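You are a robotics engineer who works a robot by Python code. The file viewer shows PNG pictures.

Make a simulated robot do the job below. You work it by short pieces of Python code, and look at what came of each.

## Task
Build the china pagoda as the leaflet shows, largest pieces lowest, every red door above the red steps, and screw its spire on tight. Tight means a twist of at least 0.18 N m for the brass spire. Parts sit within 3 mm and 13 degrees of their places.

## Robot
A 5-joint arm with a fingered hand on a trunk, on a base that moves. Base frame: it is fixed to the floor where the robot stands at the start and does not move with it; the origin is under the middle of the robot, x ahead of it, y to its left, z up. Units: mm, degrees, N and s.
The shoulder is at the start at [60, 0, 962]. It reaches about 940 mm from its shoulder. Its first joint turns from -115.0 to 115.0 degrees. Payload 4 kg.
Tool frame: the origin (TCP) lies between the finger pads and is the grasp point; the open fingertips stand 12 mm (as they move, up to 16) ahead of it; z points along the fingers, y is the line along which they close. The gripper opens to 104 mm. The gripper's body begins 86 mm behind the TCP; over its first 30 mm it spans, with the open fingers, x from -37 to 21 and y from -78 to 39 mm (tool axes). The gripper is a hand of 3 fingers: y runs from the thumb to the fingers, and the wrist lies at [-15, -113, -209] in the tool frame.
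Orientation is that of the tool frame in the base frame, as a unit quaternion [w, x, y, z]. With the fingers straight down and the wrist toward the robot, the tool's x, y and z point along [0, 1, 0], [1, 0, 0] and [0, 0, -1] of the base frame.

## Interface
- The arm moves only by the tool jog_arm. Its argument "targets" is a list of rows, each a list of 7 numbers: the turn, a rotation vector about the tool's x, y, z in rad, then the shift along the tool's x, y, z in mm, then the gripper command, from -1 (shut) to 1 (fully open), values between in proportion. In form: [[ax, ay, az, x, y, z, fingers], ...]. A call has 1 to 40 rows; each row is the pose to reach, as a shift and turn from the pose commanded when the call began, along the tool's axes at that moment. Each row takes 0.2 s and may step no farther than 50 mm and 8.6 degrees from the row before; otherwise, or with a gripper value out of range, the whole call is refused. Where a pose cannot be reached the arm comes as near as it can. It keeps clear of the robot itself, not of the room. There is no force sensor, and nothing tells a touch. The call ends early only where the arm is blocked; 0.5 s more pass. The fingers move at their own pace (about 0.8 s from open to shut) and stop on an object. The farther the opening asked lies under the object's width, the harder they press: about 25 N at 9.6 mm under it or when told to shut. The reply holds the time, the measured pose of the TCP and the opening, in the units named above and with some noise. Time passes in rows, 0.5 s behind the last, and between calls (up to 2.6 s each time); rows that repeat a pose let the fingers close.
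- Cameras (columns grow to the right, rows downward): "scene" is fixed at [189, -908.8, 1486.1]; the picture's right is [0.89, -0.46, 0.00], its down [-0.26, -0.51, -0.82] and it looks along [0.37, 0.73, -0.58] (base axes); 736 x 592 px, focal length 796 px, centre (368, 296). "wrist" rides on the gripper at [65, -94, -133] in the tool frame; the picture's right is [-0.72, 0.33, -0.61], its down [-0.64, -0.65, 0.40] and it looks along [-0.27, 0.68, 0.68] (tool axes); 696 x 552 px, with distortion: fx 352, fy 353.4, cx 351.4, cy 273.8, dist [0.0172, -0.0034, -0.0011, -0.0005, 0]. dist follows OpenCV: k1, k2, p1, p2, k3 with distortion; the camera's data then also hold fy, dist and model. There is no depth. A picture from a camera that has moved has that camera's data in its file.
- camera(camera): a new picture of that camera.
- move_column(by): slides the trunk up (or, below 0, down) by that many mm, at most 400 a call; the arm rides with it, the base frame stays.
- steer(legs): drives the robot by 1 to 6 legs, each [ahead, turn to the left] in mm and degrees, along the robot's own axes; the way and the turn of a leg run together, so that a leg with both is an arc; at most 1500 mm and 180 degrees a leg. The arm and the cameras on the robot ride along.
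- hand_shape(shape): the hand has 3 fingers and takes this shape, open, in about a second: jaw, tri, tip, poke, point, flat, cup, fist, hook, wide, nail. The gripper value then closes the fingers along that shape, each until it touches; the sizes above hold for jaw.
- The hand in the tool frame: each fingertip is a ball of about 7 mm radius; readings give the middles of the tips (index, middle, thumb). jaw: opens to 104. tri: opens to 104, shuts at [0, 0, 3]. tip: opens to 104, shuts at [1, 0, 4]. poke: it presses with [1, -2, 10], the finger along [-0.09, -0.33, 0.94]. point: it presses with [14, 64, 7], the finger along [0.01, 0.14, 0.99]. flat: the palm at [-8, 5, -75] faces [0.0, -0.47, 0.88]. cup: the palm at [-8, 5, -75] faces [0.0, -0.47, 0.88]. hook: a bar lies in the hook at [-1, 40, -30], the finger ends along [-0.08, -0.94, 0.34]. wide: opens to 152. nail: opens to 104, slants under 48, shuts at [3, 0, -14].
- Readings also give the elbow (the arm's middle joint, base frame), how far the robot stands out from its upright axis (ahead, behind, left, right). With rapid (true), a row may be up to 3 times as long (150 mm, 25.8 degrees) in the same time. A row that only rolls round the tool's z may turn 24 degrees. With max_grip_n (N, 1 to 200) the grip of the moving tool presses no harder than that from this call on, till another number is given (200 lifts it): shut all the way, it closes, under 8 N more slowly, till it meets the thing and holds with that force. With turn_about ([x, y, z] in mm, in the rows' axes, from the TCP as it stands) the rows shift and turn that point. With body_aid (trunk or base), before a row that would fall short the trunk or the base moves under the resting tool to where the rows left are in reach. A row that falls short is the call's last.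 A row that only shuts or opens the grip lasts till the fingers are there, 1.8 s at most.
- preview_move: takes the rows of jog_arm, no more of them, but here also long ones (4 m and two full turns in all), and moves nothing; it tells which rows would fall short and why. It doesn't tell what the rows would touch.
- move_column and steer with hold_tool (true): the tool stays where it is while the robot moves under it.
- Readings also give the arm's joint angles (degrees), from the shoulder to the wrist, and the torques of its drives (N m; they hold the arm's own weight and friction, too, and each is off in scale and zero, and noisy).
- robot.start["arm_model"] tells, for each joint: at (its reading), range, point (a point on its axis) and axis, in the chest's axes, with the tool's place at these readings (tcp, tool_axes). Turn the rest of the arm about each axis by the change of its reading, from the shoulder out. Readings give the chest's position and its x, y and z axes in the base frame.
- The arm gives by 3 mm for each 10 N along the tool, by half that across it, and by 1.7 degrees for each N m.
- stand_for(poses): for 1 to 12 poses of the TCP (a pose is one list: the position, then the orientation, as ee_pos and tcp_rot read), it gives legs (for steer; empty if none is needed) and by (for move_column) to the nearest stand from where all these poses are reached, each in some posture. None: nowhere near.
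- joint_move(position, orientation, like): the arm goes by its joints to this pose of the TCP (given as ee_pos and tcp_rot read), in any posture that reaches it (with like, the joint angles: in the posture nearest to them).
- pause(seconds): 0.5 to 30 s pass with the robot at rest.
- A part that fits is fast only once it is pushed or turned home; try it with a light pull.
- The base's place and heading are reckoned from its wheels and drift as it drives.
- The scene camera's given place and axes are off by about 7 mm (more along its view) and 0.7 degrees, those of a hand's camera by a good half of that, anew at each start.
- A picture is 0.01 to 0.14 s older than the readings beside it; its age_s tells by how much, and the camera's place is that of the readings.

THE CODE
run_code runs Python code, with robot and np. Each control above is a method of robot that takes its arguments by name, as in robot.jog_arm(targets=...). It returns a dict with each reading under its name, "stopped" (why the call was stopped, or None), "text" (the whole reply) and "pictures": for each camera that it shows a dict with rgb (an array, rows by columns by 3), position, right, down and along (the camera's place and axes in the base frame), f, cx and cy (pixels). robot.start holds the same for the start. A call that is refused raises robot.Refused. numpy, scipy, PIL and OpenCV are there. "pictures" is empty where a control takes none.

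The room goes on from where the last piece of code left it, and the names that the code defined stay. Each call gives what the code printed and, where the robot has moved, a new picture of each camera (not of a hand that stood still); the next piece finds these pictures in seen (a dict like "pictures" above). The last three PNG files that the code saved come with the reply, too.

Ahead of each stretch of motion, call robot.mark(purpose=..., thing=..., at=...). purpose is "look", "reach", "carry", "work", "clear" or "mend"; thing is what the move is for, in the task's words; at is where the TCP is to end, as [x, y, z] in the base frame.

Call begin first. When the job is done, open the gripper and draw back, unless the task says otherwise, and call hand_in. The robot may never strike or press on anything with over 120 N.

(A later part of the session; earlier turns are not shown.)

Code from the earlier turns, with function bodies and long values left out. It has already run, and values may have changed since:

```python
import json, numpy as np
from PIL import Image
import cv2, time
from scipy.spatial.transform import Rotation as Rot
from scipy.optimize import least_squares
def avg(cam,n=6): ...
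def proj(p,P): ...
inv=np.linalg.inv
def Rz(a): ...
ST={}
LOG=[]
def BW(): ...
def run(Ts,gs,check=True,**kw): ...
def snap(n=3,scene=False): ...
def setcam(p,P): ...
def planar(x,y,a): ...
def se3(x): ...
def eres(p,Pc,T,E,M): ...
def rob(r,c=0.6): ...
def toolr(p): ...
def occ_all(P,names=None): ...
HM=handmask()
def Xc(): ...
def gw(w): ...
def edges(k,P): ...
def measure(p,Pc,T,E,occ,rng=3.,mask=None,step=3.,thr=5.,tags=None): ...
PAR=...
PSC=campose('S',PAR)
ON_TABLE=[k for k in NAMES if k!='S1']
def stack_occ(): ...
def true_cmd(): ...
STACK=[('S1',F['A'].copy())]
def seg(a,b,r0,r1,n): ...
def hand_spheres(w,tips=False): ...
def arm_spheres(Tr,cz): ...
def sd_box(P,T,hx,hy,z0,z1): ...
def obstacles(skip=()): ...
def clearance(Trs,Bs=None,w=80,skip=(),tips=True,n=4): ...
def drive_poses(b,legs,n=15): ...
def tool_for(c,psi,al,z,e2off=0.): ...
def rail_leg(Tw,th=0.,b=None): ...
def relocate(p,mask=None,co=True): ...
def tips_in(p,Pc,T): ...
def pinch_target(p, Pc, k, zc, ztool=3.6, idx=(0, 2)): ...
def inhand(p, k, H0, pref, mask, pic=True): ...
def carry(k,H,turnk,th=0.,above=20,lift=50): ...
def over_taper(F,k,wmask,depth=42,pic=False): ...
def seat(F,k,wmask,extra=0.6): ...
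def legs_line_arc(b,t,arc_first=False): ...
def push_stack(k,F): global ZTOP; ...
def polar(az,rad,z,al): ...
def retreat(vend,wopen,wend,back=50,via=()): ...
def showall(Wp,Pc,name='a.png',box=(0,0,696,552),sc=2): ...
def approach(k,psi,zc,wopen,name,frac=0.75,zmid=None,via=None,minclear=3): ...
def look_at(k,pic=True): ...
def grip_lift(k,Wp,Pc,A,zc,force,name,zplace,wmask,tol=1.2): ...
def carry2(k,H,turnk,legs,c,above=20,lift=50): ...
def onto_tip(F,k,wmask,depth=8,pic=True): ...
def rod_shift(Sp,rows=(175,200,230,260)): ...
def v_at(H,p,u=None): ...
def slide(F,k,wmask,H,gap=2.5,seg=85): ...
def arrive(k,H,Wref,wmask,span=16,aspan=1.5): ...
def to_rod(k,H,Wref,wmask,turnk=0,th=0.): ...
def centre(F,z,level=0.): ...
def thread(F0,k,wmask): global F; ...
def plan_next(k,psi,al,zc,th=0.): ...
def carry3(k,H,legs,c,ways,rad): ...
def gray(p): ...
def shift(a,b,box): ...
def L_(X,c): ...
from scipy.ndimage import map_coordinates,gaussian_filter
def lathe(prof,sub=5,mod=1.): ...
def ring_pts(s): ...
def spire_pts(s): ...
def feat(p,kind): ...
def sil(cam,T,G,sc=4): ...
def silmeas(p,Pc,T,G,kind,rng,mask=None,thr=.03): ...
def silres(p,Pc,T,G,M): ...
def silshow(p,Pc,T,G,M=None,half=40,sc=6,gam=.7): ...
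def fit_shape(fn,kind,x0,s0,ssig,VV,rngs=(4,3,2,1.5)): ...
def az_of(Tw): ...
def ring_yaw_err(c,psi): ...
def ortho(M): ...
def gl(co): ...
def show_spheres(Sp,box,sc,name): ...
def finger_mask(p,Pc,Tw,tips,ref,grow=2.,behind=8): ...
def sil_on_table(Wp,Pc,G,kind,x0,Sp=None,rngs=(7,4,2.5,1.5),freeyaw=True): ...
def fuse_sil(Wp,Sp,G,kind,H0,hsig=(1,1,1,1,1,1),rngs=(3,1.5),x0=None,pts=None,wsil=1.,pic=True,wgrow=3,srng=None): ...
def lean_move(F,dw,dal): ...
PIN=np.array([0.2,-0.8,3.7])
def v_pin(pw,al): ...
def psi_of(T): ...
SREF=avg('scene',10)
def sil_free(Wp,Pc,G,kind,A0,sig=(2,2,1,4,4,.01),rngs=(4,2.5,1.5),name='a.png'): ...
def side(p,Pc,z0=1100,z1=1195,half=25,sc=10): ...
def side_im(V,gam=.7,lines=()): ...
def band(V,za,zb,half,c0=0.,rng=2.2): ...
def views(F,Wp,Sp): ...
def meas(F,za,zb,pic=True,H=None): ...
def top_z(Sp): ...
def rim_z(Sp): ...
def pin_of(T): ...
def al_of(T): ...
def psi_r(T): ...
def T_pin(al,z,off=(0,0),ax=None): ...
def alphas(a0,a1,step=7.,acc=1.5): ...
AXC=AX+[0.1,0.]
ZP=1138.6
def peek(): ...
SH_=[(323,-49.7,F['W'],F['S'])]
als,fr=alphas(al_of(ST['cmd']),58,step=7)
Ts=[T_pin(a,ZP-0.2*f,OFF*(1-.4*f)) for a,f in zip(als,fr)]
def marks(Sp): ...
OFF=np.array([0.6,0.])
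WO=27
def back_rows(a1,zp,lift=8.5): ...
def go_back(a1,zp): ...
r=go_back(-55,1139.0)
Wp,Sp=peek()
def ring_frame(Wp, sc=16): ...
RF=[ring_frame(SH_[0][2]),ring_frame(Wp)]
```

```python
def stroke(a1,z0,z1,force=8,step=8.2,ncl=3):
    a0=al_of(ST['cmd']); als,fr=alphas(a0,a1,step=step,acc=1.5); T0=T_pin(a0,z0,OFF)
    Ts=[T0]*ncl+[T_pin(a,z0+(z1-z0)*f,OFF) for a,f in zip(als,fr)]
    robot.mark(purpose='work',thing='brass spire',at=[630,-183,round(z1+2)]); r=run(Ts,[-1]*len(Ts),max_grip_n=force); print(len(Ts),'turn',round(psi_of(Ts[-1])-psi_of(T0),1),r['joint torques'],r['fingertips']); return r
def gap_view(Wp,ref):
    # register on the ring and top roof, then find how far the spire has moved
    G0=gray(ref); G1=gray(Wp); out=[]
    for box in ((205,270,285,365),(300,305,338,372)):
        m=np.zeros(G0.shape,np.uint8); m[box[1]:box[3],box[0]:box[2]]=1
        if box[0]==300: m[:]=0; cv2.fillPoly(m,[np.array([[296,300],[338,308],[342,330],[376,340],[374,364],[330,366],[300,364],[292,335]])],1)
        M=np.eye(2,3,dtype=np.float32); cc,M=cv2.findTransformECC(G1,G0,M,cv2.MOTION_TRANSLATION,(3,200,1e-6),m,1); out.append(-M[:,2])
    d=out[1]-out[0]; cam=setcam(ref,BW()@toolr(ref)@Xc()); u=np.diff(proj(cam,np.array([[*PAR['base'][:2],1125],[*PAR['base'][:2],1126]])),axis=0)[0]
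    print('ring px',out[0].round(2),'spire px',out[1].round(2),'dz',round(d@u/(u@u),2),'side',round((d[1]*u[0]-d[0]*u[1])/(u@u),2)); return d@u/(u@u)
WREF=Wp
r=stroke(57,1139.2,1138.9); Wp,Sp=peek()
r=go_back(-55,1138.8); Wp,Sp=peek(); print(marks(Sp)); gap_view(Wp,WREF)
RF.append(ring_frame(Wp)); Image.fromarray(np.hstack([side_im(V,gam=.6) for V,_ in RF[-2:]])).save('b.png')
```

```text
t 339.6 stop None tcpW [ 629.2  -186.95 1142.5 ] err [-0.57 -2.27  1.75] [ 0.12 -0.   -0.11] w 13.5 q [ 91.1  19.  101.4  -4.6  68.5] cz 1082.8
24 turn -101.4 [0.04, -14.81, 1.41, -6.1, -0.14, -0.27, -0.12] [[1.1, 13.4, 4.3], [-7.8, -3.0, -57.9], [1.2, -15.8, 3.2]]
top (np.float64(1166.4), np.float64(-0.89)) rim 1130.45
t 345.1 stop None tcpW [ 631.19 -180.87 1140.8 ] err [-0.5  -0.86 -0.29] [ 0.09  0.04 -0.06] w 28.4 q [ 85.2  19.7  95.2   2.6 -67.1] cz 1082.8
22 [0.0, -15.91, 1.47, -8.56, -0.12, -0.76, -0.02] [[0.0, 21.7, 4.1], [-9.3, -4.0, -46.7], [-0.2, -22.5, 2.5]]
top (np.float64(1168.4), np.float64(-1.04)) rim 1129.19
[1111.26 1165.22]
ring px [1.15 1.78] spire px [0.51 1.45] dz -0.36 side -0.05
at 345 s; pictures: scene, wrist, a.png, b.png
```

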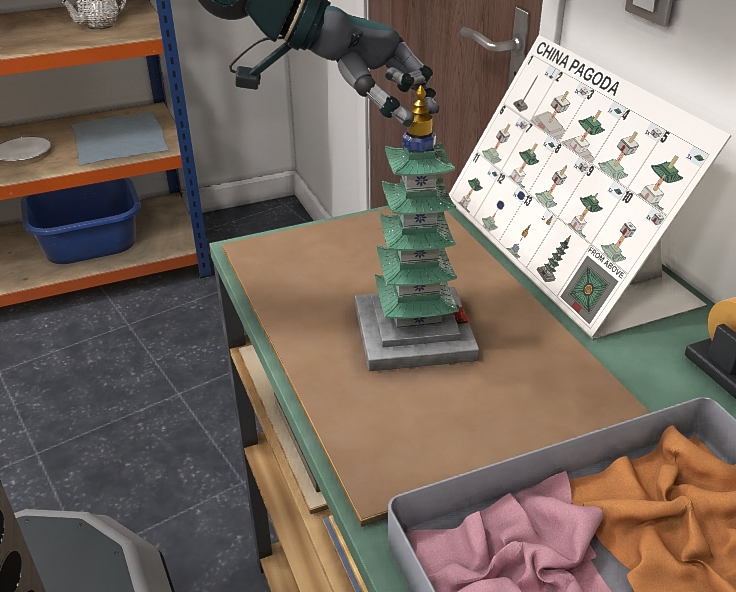

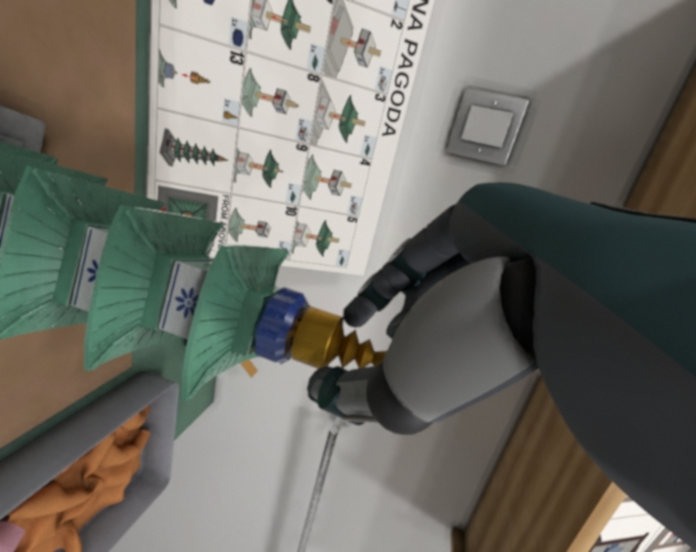

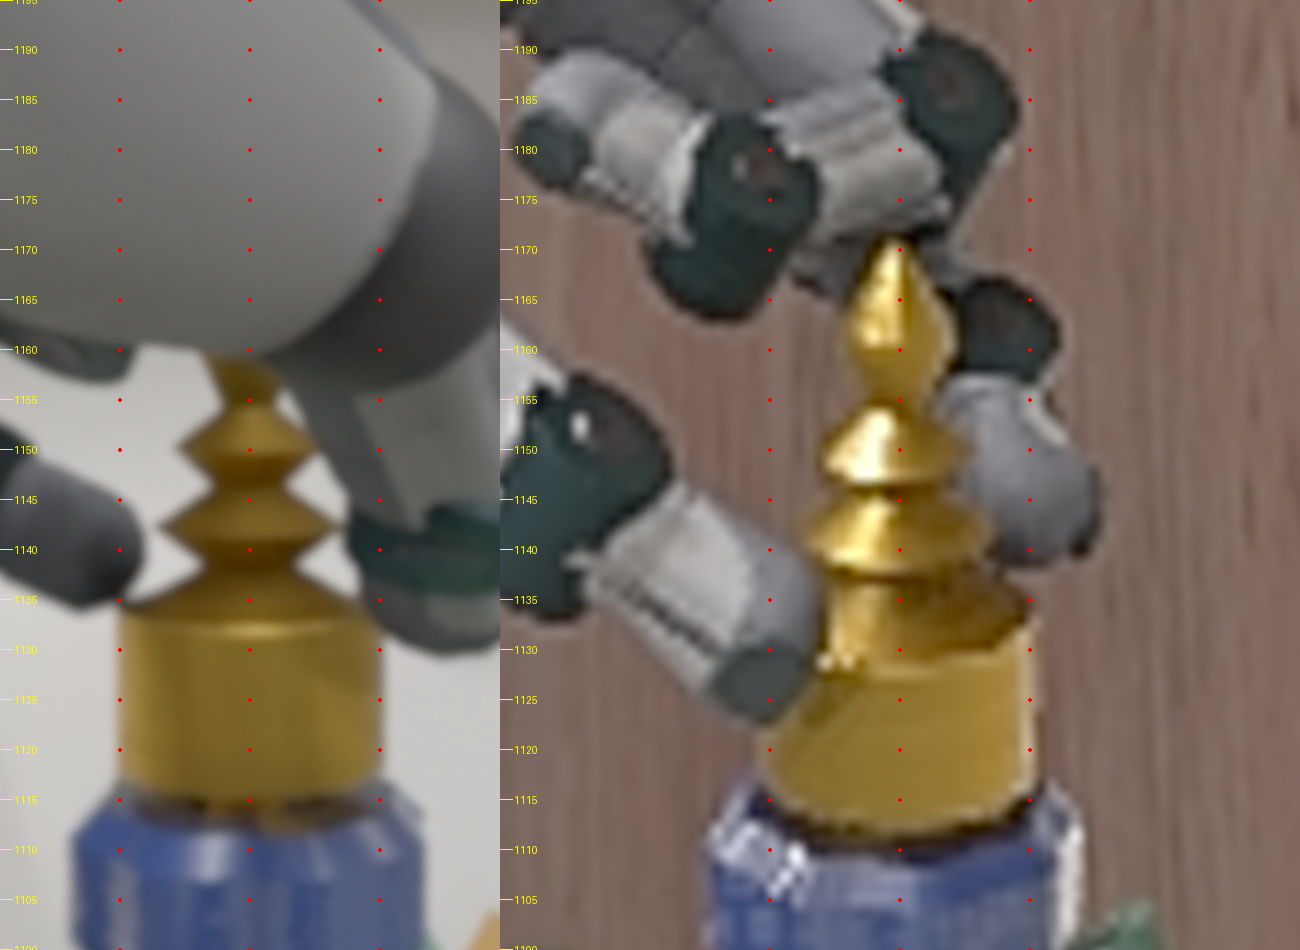

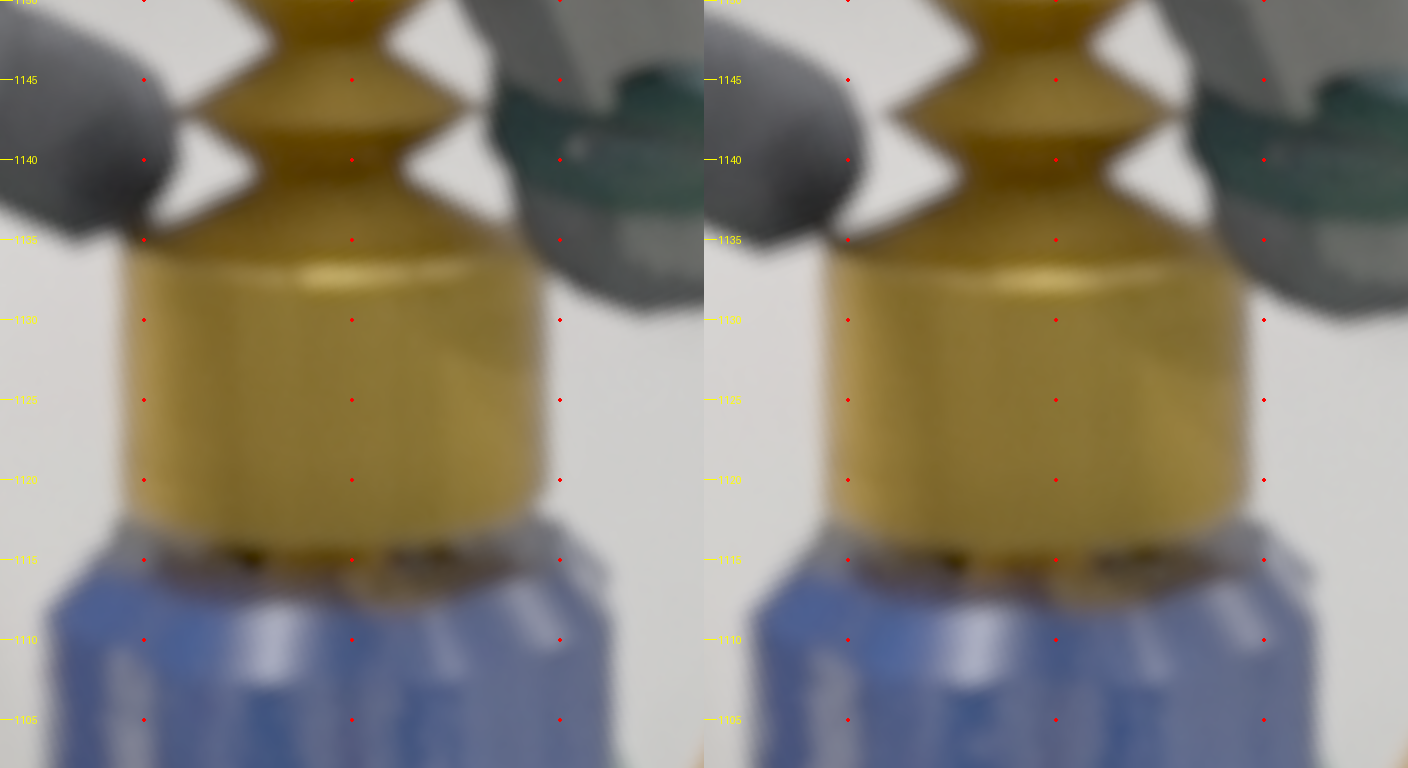

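```python
DZ=[0,-0.33]
def quiet_peek():
    Wp=snap(4); Sp=avg('scene',6); SH_.append((ST['r']['t'],al_of(ST['cmd']),Wp,Sp)); return Wp,Sp
def cycle(force=8):
    zp=1139.3+DZ[-1]
    r=stroke(57,zp,zp+0.3,force=force); quiet_peek()
    go_back(-55,zp-0.2); Wp,Sp=quiet_peek(); DZ.append(gap_view(Wp,WREF)); print('marks',marks(Sp),'DZ',np.round(DZ,2)); return Wp,Sp
for i in range(3):
    Wp,Sp=cycle()
    if DZ[-2]-DZ[-1]<0.1: break
RF.append(ring_frame(Wp)); Image.fromarray(np.hstack([side_im(V,gam=.6) for V,_ in (RF[1],RF[-1])])).save('b.png')
```

```text
t 350.6 stop None tcpW [ 627.6  -186.85 1142.  ] err [-1.79 -0.93  0.88] [-0.06 -0.04  0.2 ] w 15.8 q [ 91.2  19.1 101.3  -4.3  68.7] cz 1082.8
24 turn -101.4 [1.72, -15.95, 1.53, -8.45, -0.11, -1.02, 0.02] [[1.3, 12.3, 4.5], [-8.9, -3.9, -57.8], [-0.1, -16.1, 3.4]]
t 356.0 stop None tcpW [ 632.52 -180.35 1139.2 ] err [ 0.7  -1.72 -1.86] [-0.1   0.15 -0.21] w 27.9 q [ 85.1  19.9  95.    2.5 -67.2] cz 1082.8
22 [-0.08, -15.19, 1.43, -8.67, -0.15, -0.75, 0.06] [[-0.3, 20.9, 4.1], [-9.3, -4.8, -46.7], [0.0, -21.0, 2.6]]
ring px [0.61 3.65] spire px [0.14 3.13] dz -0.31 side -0.17
marks [1111.16 1164.92] DZ [ 0.   -0.33 -0.31]
at 356 s; pictures: scene, wrist, b.png
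```

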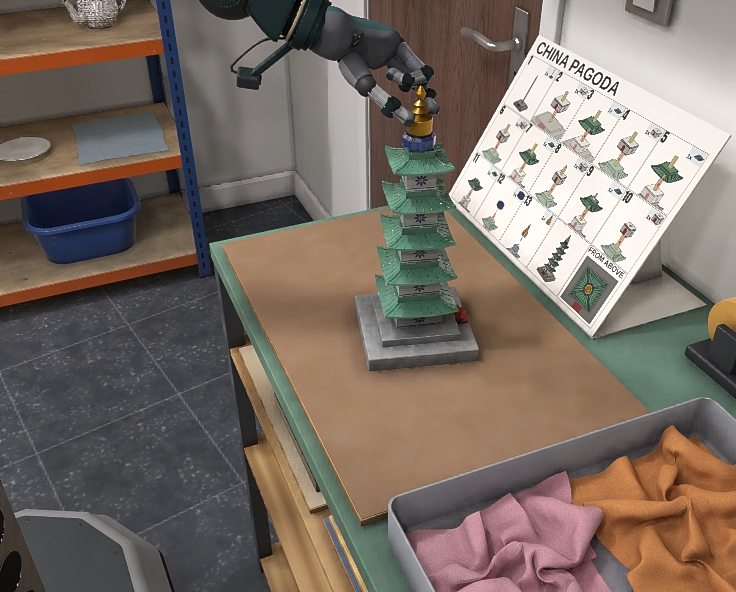

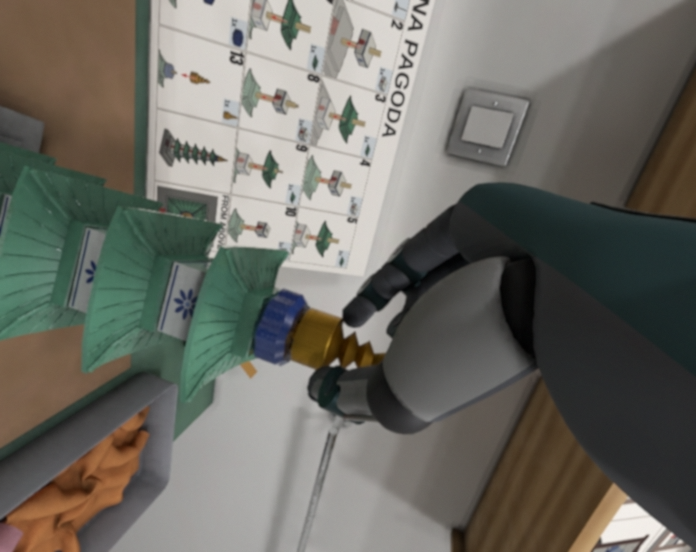

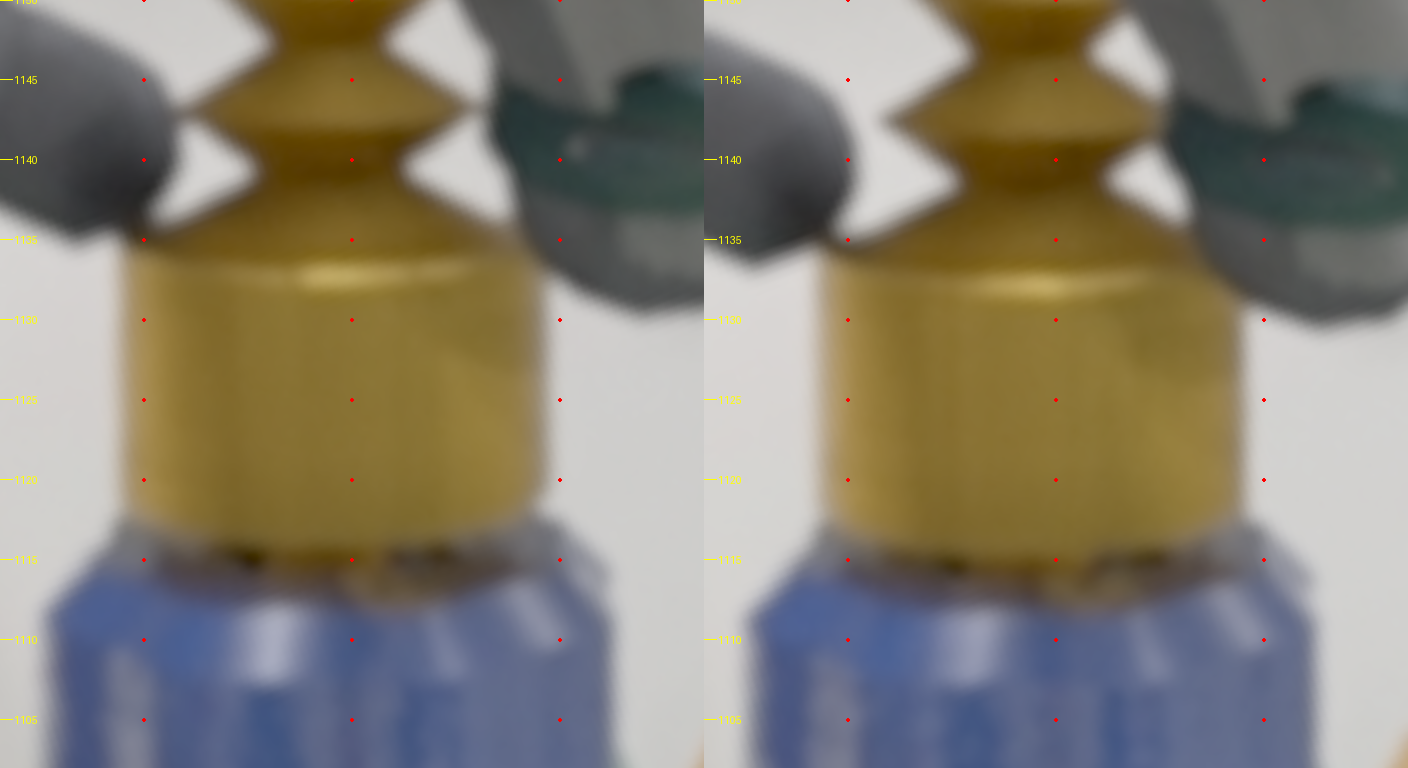

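```python
def prof_shift(V,V0,za,zb,sa,sb):
    def P(V):
        I=V['im'][:,(V['s']>sa)&(V['s']<sb)].mean(1); return np.gradient(gaussian_filter(I,(2,0)),axis=0)/I.mean()
    a,b=P(V0),P(V); j=np.where((V0['z']>za)&(V0['z']<zb))[0]; ks=np.arange(-20,62); c=[(a[j]*b[j+k]).sum()/np.linalg.norm(b[j+k]) for k in ks]; i=int(np.clip(np.argmax(c),1,len(ks)-2))
    return -(ks[i]+.5*(c[i-1]-c[i+1])/(c[i-1]-2*c[i]+c[i+1]))/V['sc']
def descent(V,V0):
    s1=prof_shift(V,V0,1131,1143,-4,2); s2=prof_shift(V,V0,1106,1109.5,-16,14); return s1-s2,s1,s2
for V,_ in RF[1:]: print(np.round(descent(V,RF[1][0]),2))
def pin_off(Tw): p=(Tw@np.r_[PIN,1])[:3]; return Rz(-psi_r(Tw))[:2,:2]@(p[:2]-PAR['base'][:2]-[0.1,0.6]),p[2]
for V,Tw in RF: print(pin_off(Tw))
D_=np.array([true_cmd()[0][:3,3]-ST['cmd'][:3,3] for i in range(2)]); print(D_, np.degrees(Rot.from_matrix(inv(ST['cmd'])[:3,:3]@true_cmd()[0][:3,:3]).as_rotvec()))
print([(l['t'],l['chest position'],l['robot x, y, heading']) for l in LOG[-8:]])
```

```text
[-0. -0.  0.]
[-0.26 -0.26 -0.  ]
[-0.49 -0.59 -0.1 ]
(array([ 1.61, -3.06]), np.float64(1139.281095962704))
(array([ 1.46, -2.08]), np.float64(1139.2411268365274))
(array([ 1.51, -1.14]), np.float64(1138.5517267974817))
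(array([ 3.01, -1.57]), np.float64(1137.926769592204))
[[-0.33 -1.44 -0.31]
 [-0.33 -1.44 -0.31]] [ 0.05 -0.01  0.01]
[(323.2, [-33.4, 113.1, 1082.9], [-31.5, 117.1, 62.0]), (325.9, [-33.5, 113.1, 1082.8], [-31.5, 117.1, 62.0]), (329.2, [-33.6, 112.8, 1082.8], [-31.5, 117.1, 62.0]), (334.1, [-33.2, 112.7, 1082.8], [-31.5, 117.1, 62.0]), (339.6, [-33.2, 112.7, 1082.8], [-31.5, 117.1, 62.0]), (345.1, [-33.3, 112.8, 1082.8], [-31.5, 117.1, 62.0]), (350.6, [-33.1, 113.0, 1082.8], [-31.5, 117.1, 62.0]), (356.0, [-33.3, 112.8, 1082.8], [-31.5, 117.1, 62.0])]
at 356 s; pictures: scene, wrist
```

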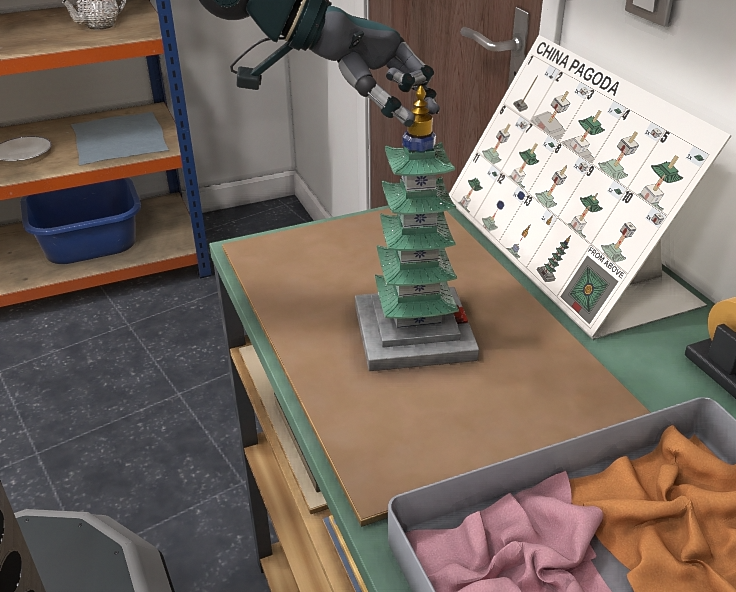

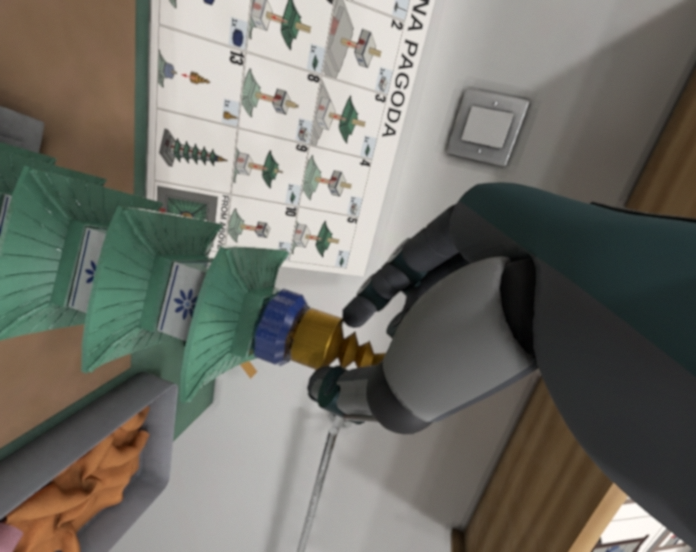

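```python
AXC=AXC+[0.3,1.2]; DZ=[0,-0.26,-0.49]
def cycle(force=8):
    zp=1139.5+DZ[-1]
    r=stroke(57,zp,zp+0.1,force=force); quiet_peek()
    go_back(-55,zp-0.2); Wp,Sp=quiet_peek(); RF.append(ring_frame(Wp)); DZ.append(descent(RF[-1][0],RF[1][0])[0]); print('marks',marks(Sp),'pin',pin_off(RF[-1][1]),'DZ',np.round(DZ,2)); return Wp,Sp
for i in range(4):
    Wp,Sp=cycle()
    if DZ[-2]-DZ[-1]<0.08: break
Image.fromarray(np.hstack([side_im(V,gam=.6) for V,_ in (RF[1],RF[-1])])).save('b.png')
```

```text
t 361.2 stop None tcpW [ 628.25 -186.09 1141.2 ] err [-0.63 -2.03  0.24] [ 0.04  0.1  -0.01] w 18.3 q [ 91.1  18.9 101.8  -4.9  68.7] cz 1082.9
24 turn -101.4 [0.54, -13.48, 1.15, -6.25, -0.15, -0.22, -0.15] [[-0.7, 14.0, 4.6], [-8.4, -1.2, -57.6], [0.1, -16.3, 1.7]]
t 366.6 stop None tcpW [ 632.08 -181.02 1142.2 ] err [-0.36 -2.76  1.1 ] [-0.04 -0.16 -0.07] w 27.7 q [ 85.2  19.6  95.3   2.3 -67.4] cz 1082.8
22 [-0.14, -16.54, 1.37, -8.4, -0.15, -0.8, 0.04] [[0.2, 20.1, 4.1], [-8.4, -3.2, -48.3], [0.1, -21.9, 3.3]]
marks [1111.12 1164.71] pin (array([ 1.03, -1.29]), np.float64(1139.1526912400823)) DZ [ 0.   -0.26 -0.49 -0.73]
t 372.1 stop None tcpW [ 628.53 -184.9  1141.2 ] err [ 0.1  -1.77  0.48] [-0.07  0.09 -0.06] w 14.1 q [ 91.1  18.9 101.7  -4.8  68.7] cz 1082.8
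24 turn -101.4 [0.93, -13.46, 1.33, -5.81, -0.13, -0.2, -0.08] [[-0.8, 14.1, 4.3], [-8.5, -1.7, -57.9], [-0.4, -15.5, 3.2]]
t 377.6 stop None tcpW [ 630.02 -180.39 1141.8 ] err [-0.92 -0.77  0.94] [-0.    0.14 -0.05] w 27.6 q [ 85.1  19.5  95.3   2.6 -67.2] cz 1082.8
22 [0.06, -15.0, 1.17, -8.34, -0.13, -0.74, 0.05] [[-0.1, 21.5, 3.6], [-9.2, -3.9, -47.0], [-0.1, -21.8, 2.6]]
marks [1110.96 1164.66] pin (array([ 1.54, -0.09]), np.float64(1140.3898769693606)) DZ [ 0.   -0.26 -0.49 -0.73 -0.77]
at 378 s; pictures: scene, wrist, b.png
```

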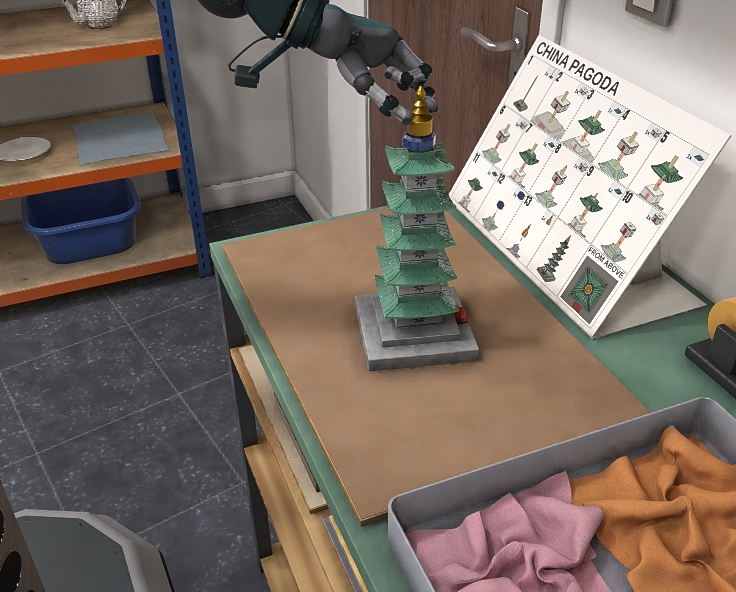

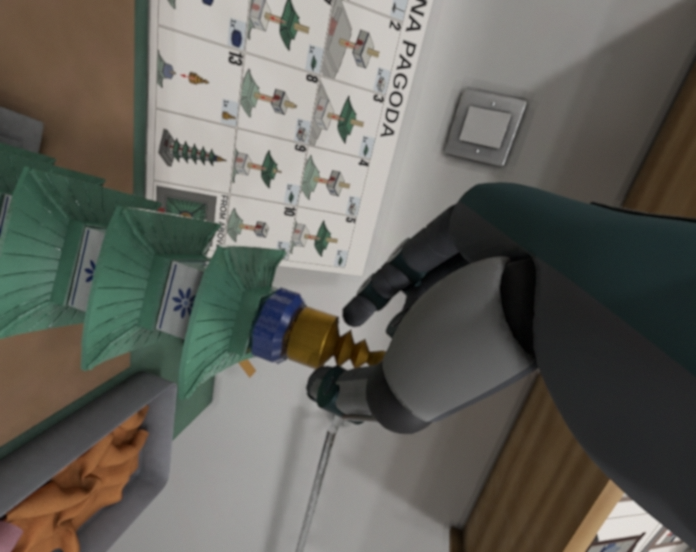

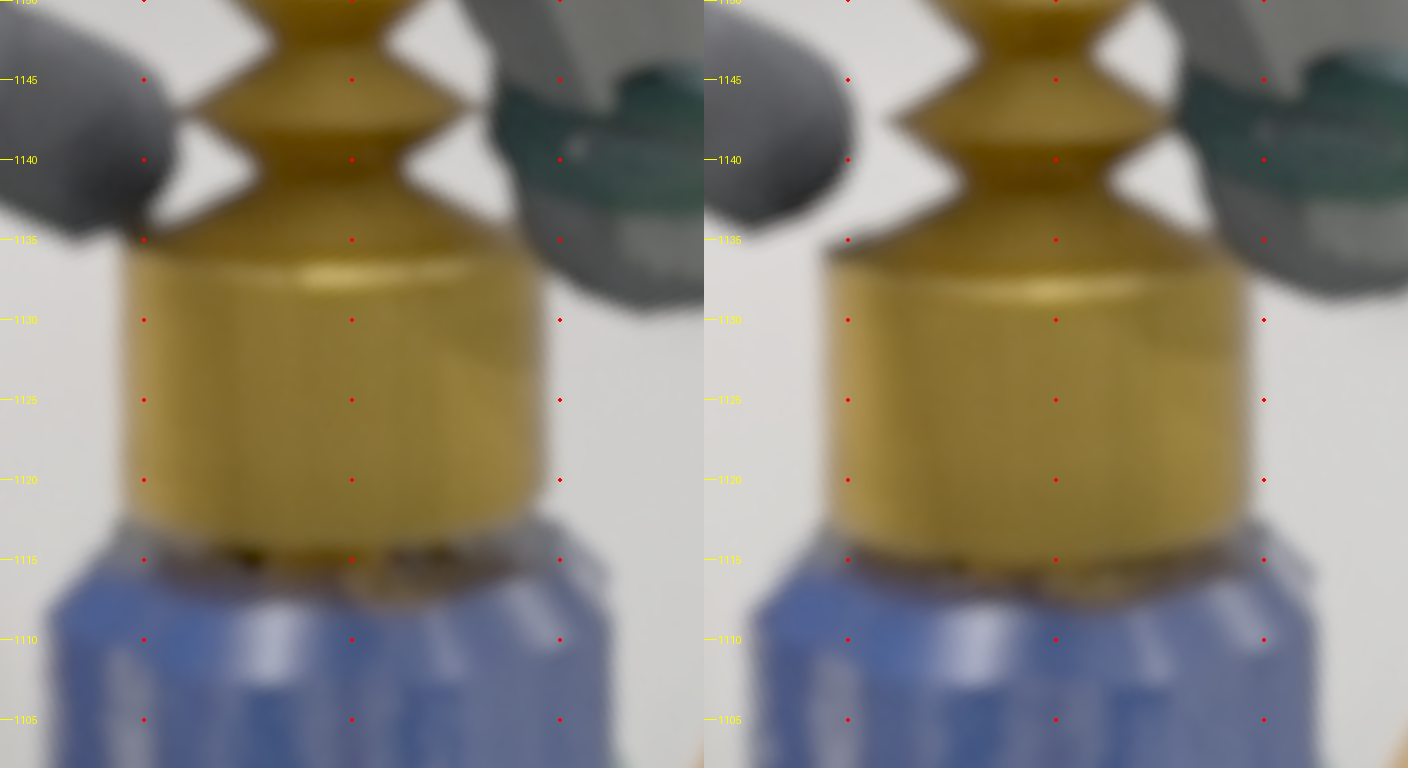

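```python
def edges_lr(V,za,zb,c=-1.1,smax=20):
    Y=V['im'].mean(2); out=[]
    for j in np.where((V['z']>za)&(V['z']<zb))[0]:
        row=Y[j]; j0=np.searchsorted(V['s'],c); e=[]
        wall=np.percentile(Y[(V['z']>1118)&(V['z']<1128)][:,:40],50); th=wall*0.72
        for sg in (-1,1):
            seg_=row[j0::sg][:int(smax*V['sc'])]; k=np.where((seg_[1:]>th)&(seg_[:-1]<=th)&(np.arange(len(seg_)-1)>(V['sc']*2.5 if smax<15 else V['sc']*13)))[0]
            e.append(c+sg*(k[0]+(th-seg_[k[0]])/(seg_[k[0]+1]-seg_[k[0]]))/V['sc'] if len(k) else np.nan)
        out.append([V['z'][j],*e])
    return np.array(out)
def levels(V):
    E=edges_lr(V,1136,1150,smax=11); w=E[:,2]-E[:,1]; z=E[:,0]
    def cross(z,w,w0,za,zb):
        m=(z>za)&(z<zb)&(np.abs(w-w0)<1.6); p=np.polyfit(w[m],z[m],1); return np.polyval(p,w0)
    zr=z[np.nanargmax(np.where((z>1140)&(z<1145),np.nan_to_num(w,nan=30),0))]
    zn=z[np.nanargmin(np.where((z>1137)&(z<1141),w,99))]
    sp=np.mean([cross(z,w,12,zr+.5,zr+4),cross(z,w,12.5,zn,zr-.3)])
    E=edges_lr(V,1111,1116.8,smax=21); zg=cross(E[:,0],E[:,2]-E[:,1],32.3,1111,1117)
    return sp,zg
for V,Tw in RF[1:]:
    sp,zg=levels(V); print(round(sp,2),round(zg,2),round(sp-zg,2))
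Image.fromarray(np.hstack([side_im(V,gam=.6)[::2,::2] for V,_ in RF[1:]])).save('b.png')
Image.fromarray(np.vstack([np.hstack([side_im(side(S_,PSC,z0=1103,z1=1175,half=17,sc=8)) for t,a,W_,S_ in SH_ if (a<-52)==f and abs(a)>52]) for f in (True,False)])).save('a.png')
```

```text
1143.1 1114.67 28.43
1142.8 1114.6 28.2
1142.63 1114.32 28.3
1142.37 1114.52 27.85
1142.44 1114.67 27.77
at 378 s; pictures: b.png, a.png
```

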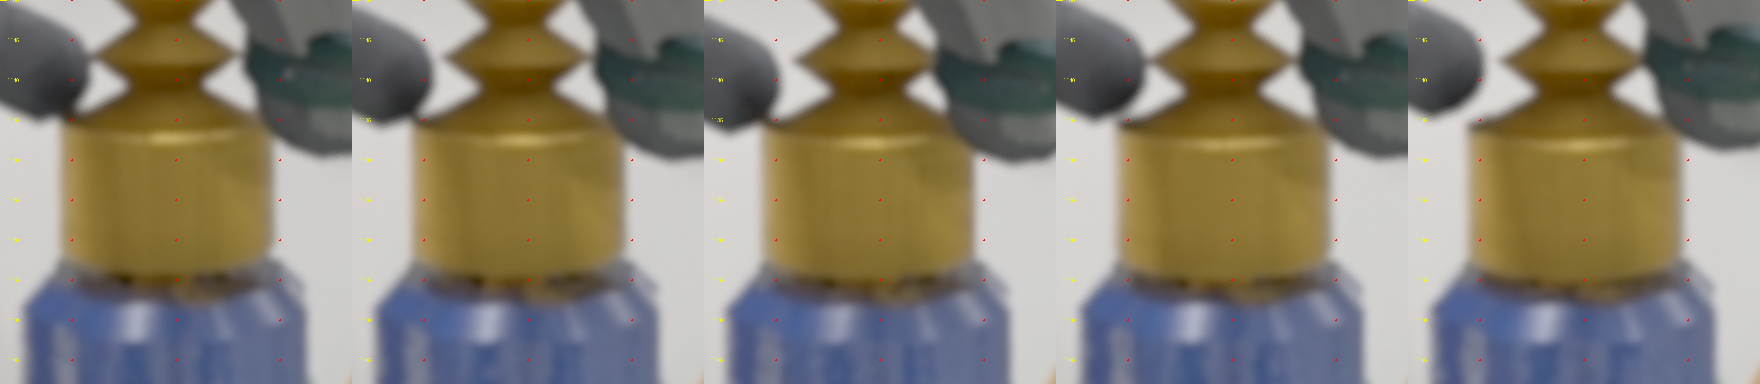

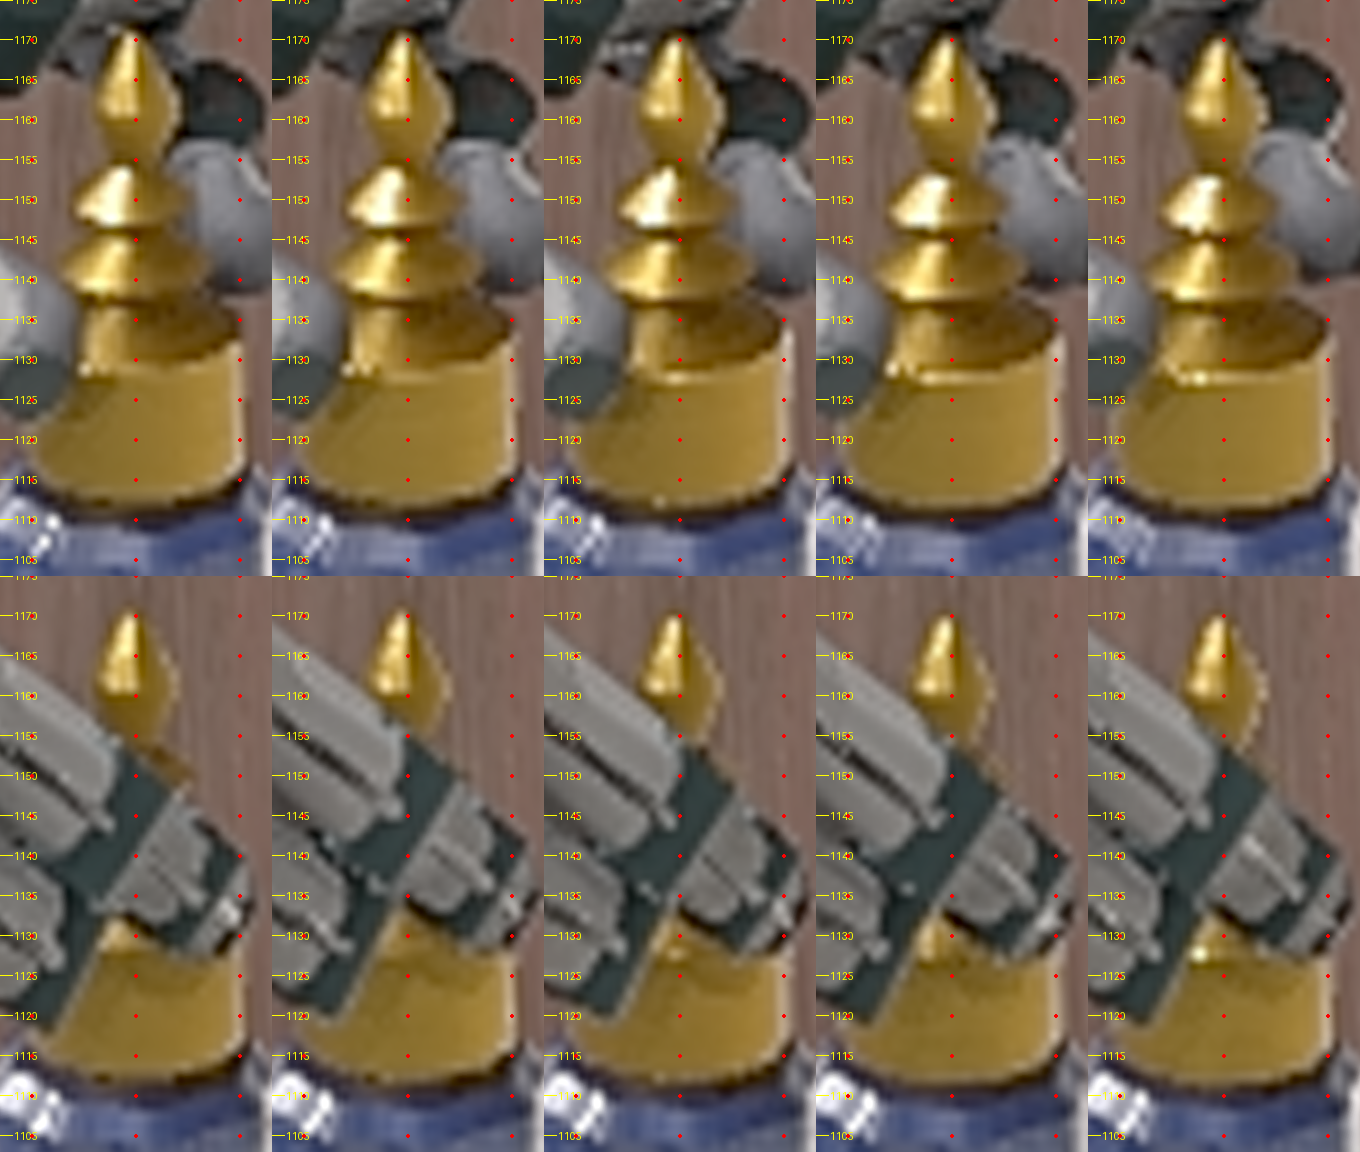

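```python
def cycle(force=8):
    zp=1139.5+DZ[-1]
    r=stroke(57,zp,zp+0.3,force=force); quiet_peek()
    go_back(-55,zp-0.2); Wp,Sp=quiet_peek(); RF.append(ring_frame(Wp)); d1=descent(RF[-1][0],RF[1][0])
    try: sp,zg=levels(RF[-1][0]); d2=sp-zg-28.48
    except Exception as e: d2=np.nan
    DZ.append(d1[0]); print('marks',marks(Sp),'pin',pin_off(RF[-1][1]),'d',np.round(d1,2),round(d2,2),'DZ',np.round(DZ,2)); return Wp,Sp
for i in range(3):
    Wp,Sp=cycle(12)
    if DZ[-3]-DZ[-1]<0.15: break
Image.fromarray(np.hstack([side_im(V,gam=.6) for V,_ in (RF[1],RF[-1])])).save('b.png')
```

```text
t 383.6 stop None tcpW [ 630.27 -185.82 1140.1 ] err [ 1.41 -2.35 -0.78] [ 0.15 -0.14  0.07] w 13.4 q [ 91.   19.1 101.3  -4.6  68.7] cz 1082.9
24 turn -101.4 [1.14, -16.8, 1.3, -7.84, -0.12, -0.78, -0.03] [[0.7, 13.2, 4.4], [-8.5, -1.8, -59.0], [0.2, -16.2, 4.1]]
t 389.1 stop None tcpW [ 631.37 -179.57 1141.7 ] err [ 0.81 -0.19  0.88] [ 0.14  0.17 -0.12] w 26.3 q [ 85.1  19.4  95.3   2.7 -67.1] cz 1083.2
22 [0.11, -15.0, 1.56, -8.51, -0.16, -0.77, 0.1] [[-0.4, 20.5, 4.5], [-9.0, -3.8, -47.2], [1.7, -21.7, 2.8]]
marks [1110.82 1164.26] pin (array([1.67, 0.4 ]), np.float64(1140.031573543725)) d [-1.07 -1.2  -0.14] -0.09 DZ [ 0.   -0.26 -0.49 -0.73 -0.77 -1.07]
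t 394.9 stop None tcpW [ 628.65 -184.51 1140.5 ] err [ 0.92 -0.35 -0.08] [-0.05 -0.16 -0.04] w 16.9 q [ 91.1  19.  101.7  -4.9  68.6] cz 1083.2
24 turn -101.4 [2.28, -14.72, 1.33, -6.67, -0.17, -0.34, -0.05] [[1.3, 13.8, 3.0], [-8.5, -2.4, -58.2], [1.6, -15.1, 3.2]]
t 400.4 stop None tcpW [ 629.14 -179.93 1141.4 ] err [-0.66  1.52  0.88] [ 0.11  0.04 -0.04] w 27.3 q [ 85.2  19.4  95.6   2.4 -67.2] cz 1083.2
22 [0.2, -15.23, 1.35, -8.35, -0.13, -0.75, 0.05] [[0.2, 19.5, 3.4], [-8.4, -3.5, -47.9], [0.2, -21.4, 3.3]]
marks [1110.73 1163.99] pin (array([-2.61,  2.98]), np.float64(1138.7802391424525)) d [-0.93 -2.82 -1.89] -1.04 DZ [ 0.   -0.26 -0.49 -0.73 -0.77 -1.07 -0.93]
t 406.4 stop None tcpW [ 629.47 -184.26 1141.4 ] err [ 1.46 -0.74  0.68] [0.09 0.02 0.16] w 15.1 q [ 91.   19.  101.6  -4.7  68.9] cz 1083.2
24 turn -101.4 [1.81, -16.97, 1.45, -8.64, -0.13, -1.07, 0.05] [[1.8, 14.0, 4.1], [-8.8, -2.8, -59.8], [0.6, -14.7, 3.4]]
t 411.7 stop None tcpW [ 629.3  -180.64 1140.6 ] err [-1.12  1.02 -0.06] [ 0.14  0.17 -0.13] w 26.5 q [ 85.2  19.6  95.4   2.4 -67.3] cz 1083.2
22 [-0.28, -16.12, 1.33, -7.98, -0.14, -0.83, 0.04] [[0.4, 20.9, 3.8], [-8.9, -3.5, -47.7], [-0.4, -21.6, 4.0]]
marks [1110.6  1163.82] pin (array([-1.5 ,  1.59]), np.float64(1138.0282641932786)) d [-1.21 -2.44 -1.24] -1.36 DZ [ 0.   -0.26 -0.49 -0.73 -0.77 -1.07 -0.93 -1.21]
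at 412 s; pictures: scene, wrist, b.png
```

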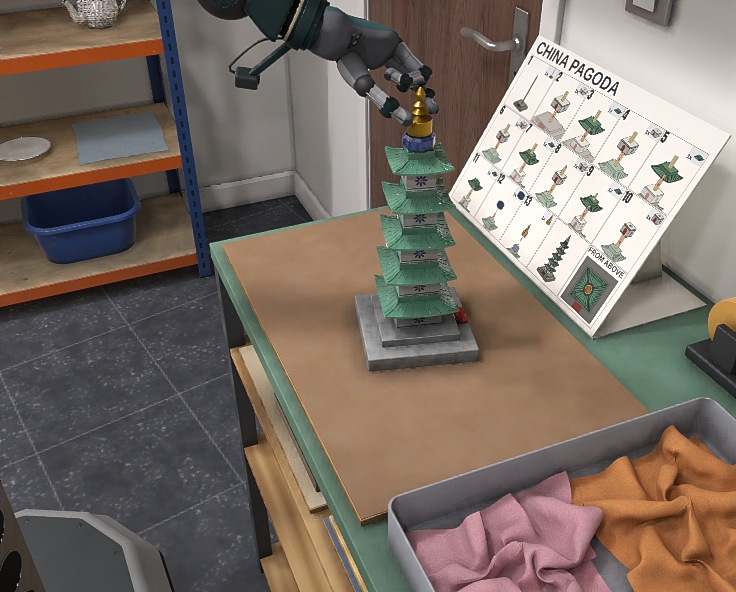

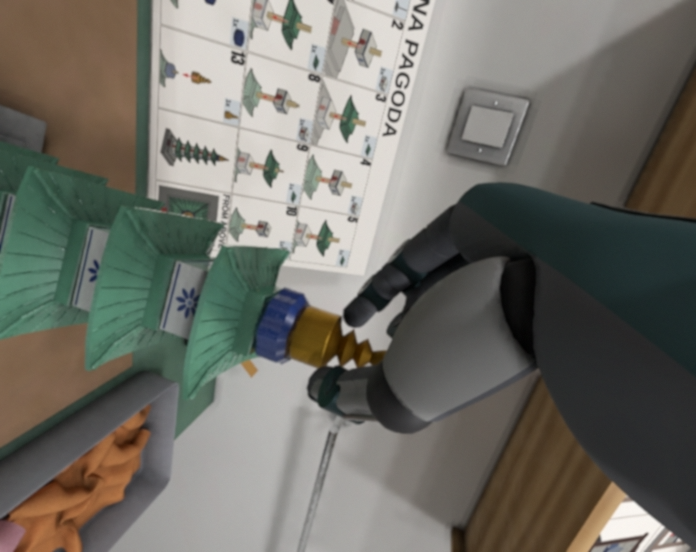

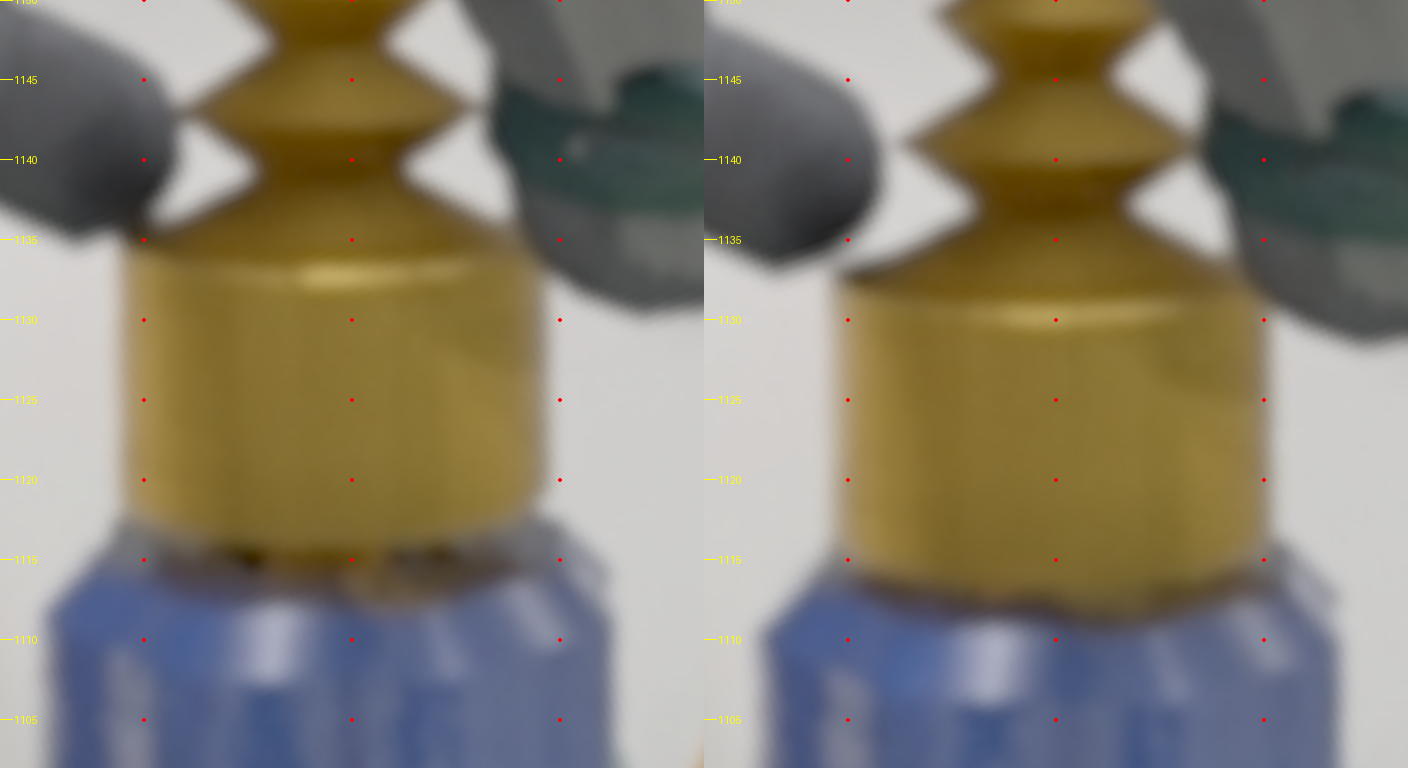

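```python
def base_check(Sp):
    print('moved px',[(nm,shift(SREF,Sp,b)[0].tolist()) for nm,b in dict(baseL=(352,335,385,375),baseR=(460,335,490,372),R5L=(380,142,400,176),R5R=(440,150,460,176),leaflet=(540,230,600,300)).items()])
base_check(Sp); BUD=[marks(S_)[1] for t,a,W_,S_ in SH_ if a<-52]; print(BUD)
def cycle(force=12):
    zp=1139.5+BUD[-1]-BUD[0]
    r=stroke(57,zp,zp+0.1,force=force); quiet_peek()
    go_back(-55,zp-0.2); Wp,Sp=quiet_peek(); RF.append(ring_frame(Wp)); d1=descent(RF[-1][0],RF[1][0]); BUD.append(marks(Sp)[1])
    print('marks',marks(Sp),'d',np.round(d1,2),'BUD',np.round(np.array(BUD)-BUD[0],2).tolist()); return Wp,Sp
for i in range(3):
    Wp,Sp=cycle(12)
    if BUD[-3]-BUD[-1]<0.18: break
base_check(Sp)
Image.fromarray(np.hstack([side_im(V,gam=.6) for V,_ in (RF[-4],RF[-1])])).save('b.png')
```

```text
moved px [('baseL', [-0.28999999165534973, 0.30000001192092896]), ('baseR', [-0.2199999988079071, 0.3100000023841858]), ('R5L', [-0.5, 0.30000001192092896]), ('R5R', [-0.4000000059604645, 0.33000001311302185]), ('leaflet', [0.0, -0.0])]
[np.float64(1165.41), np.float64(1165.22), np.float64(1164.92), np.float64(1164.71), np.float64(1164.66), np.float64(1164.26), np.float64(1163.99), np.float64(1163.82)]
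t 417.2 stop None tcpW [ 627.87 -185.76 1140.  ] err [-0.09 -0.49  0.14] [ 0.11 -0.   -0.11] w 14.1 q [ 91.1  19.1 101.8  -5.2  68.5] cz 1083.3
24 turn -101.4 [0.2, -13.93, 1.41, -6.24, -0.12, -0.11, -0.15] [[0.6, 12.9, 4.1], [-7.9, -1.6, -59.0], [1.1, -16.0, 3.5]]
t 422.7 stop None tcpW [ 631.02 -181.96 1141.7 ] err [-1.43 -1.17  1.7 ] [ 0.05 -0.05 -0.01] w 27.8 q [ 85.2  19.7  95.3   2.2 -67.3] cz 1083.2
22 [0.3, -16.19, 1.5, -7.96, -0.11, -0.87, 0.0] [[0.2, 20.8, 3.8], [-9.4, -3.2, -47.9], [0.4, -22.0, 2.4]]
marks [1110.48 1163.69] d [-1.71 -1.49  0.22] BUD [0.0, -0.19, -0.49, -0.7, -0.75, -1.15, -1.42, -1.59, -1.72]
t 428.1 stop None tcpW [ 627.26 -185.93 1140.8 ] err [-0.73 -0.12  1.07] [-0.06  0.09 -0.06] w 11.8 q [ 91.1  19.  101.9  -5.3  68.5] cz 1083.2
24 turn -101.4 [-0.06, -14.7, 1.39, -7.11, -0.15, -0.6, -0.02] [[1.2, 12.5, 3.6], [-7.6, -2.1, -58.0], [0.3, -15.5, 2.4]]
t 433.6 stop None tcpW [ 629.9  -180.58 1139.8 ] err [-0.82  0.53 -0.07] [ 0.09  0.08 -0.09] w 26.9 q [ 85.2  19.6  95.6   2.1 -67.2] cz 1083.2
22 [0.06, -15.33, 1.4, -7.62, -0.12, -0.92, -0.03] [[-0.1, 20.6, 4.5], [-8.8, -4.2, -48.8], [-0.4, -22.6, 3.2]]
marks [1110.43 1163.4 ] d [-2.03 -1.79  0.25] BUD [0.0, -0.19, -0.49, -0.7, -0.75, -1.15, -1.42, -1.59, -1.72, -2.01]
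t 439.3 stop None tcpW [ 627.48 -185.64 1139.4 ] err [-0.71 -0.17 -0.04] [-0.07 -0.06 -0.04] w 10.4 q [ 91.1  19.1 101.7  -5.1  68.6] cz 1083.3
24 turn -101.4 [1.02, -14.66, 1.23, -6.12, -0.14, -0.3, -0.05] [[0.3, 11.7, 3.7], [-8.4, -3.0, -56.8], [0.6, -15.2, 3.1]]
t 444.8 stop None tcpW [ 629.69 -179.17 1139.4 ] err [ 0.33  1.37 -0.18] [ 0.1   0.14 -0.21] w 27.9 q [ 85.1  19.6  95.4   2.5 -67.1] cz 1083.2
22 [0.02, -15.56, 1.36, -8.47, -0.16, -0.74, 0.1] [[-0.5, 20.7, 3.9], [-8.9, -3.7, -47.0], [-0.4, -21.8, 3.2]]
marks [1110.26 1163.12] d [-1.83 -3.15 -1.32] BUD [0.0, -0.19, -0.49, -0.7, -0.75, -1.15, -1.42, -1.59, -1.72, -2.01, -2.29]
moved px [('baseL', [-0.4000000059604645, 0.38999998569488525]), ('baseR', [-0.38999998569488525, 0.38999998569488525]), ('R5L', [-0.6299999952316284, 0.25999999046325684]), ('R5R', [-0.25999999046325684, 0.41999998688697815]), ('leaflet', [0.0, -0.0])]
at 445 s; pictures: scene, wrist, b.png
```

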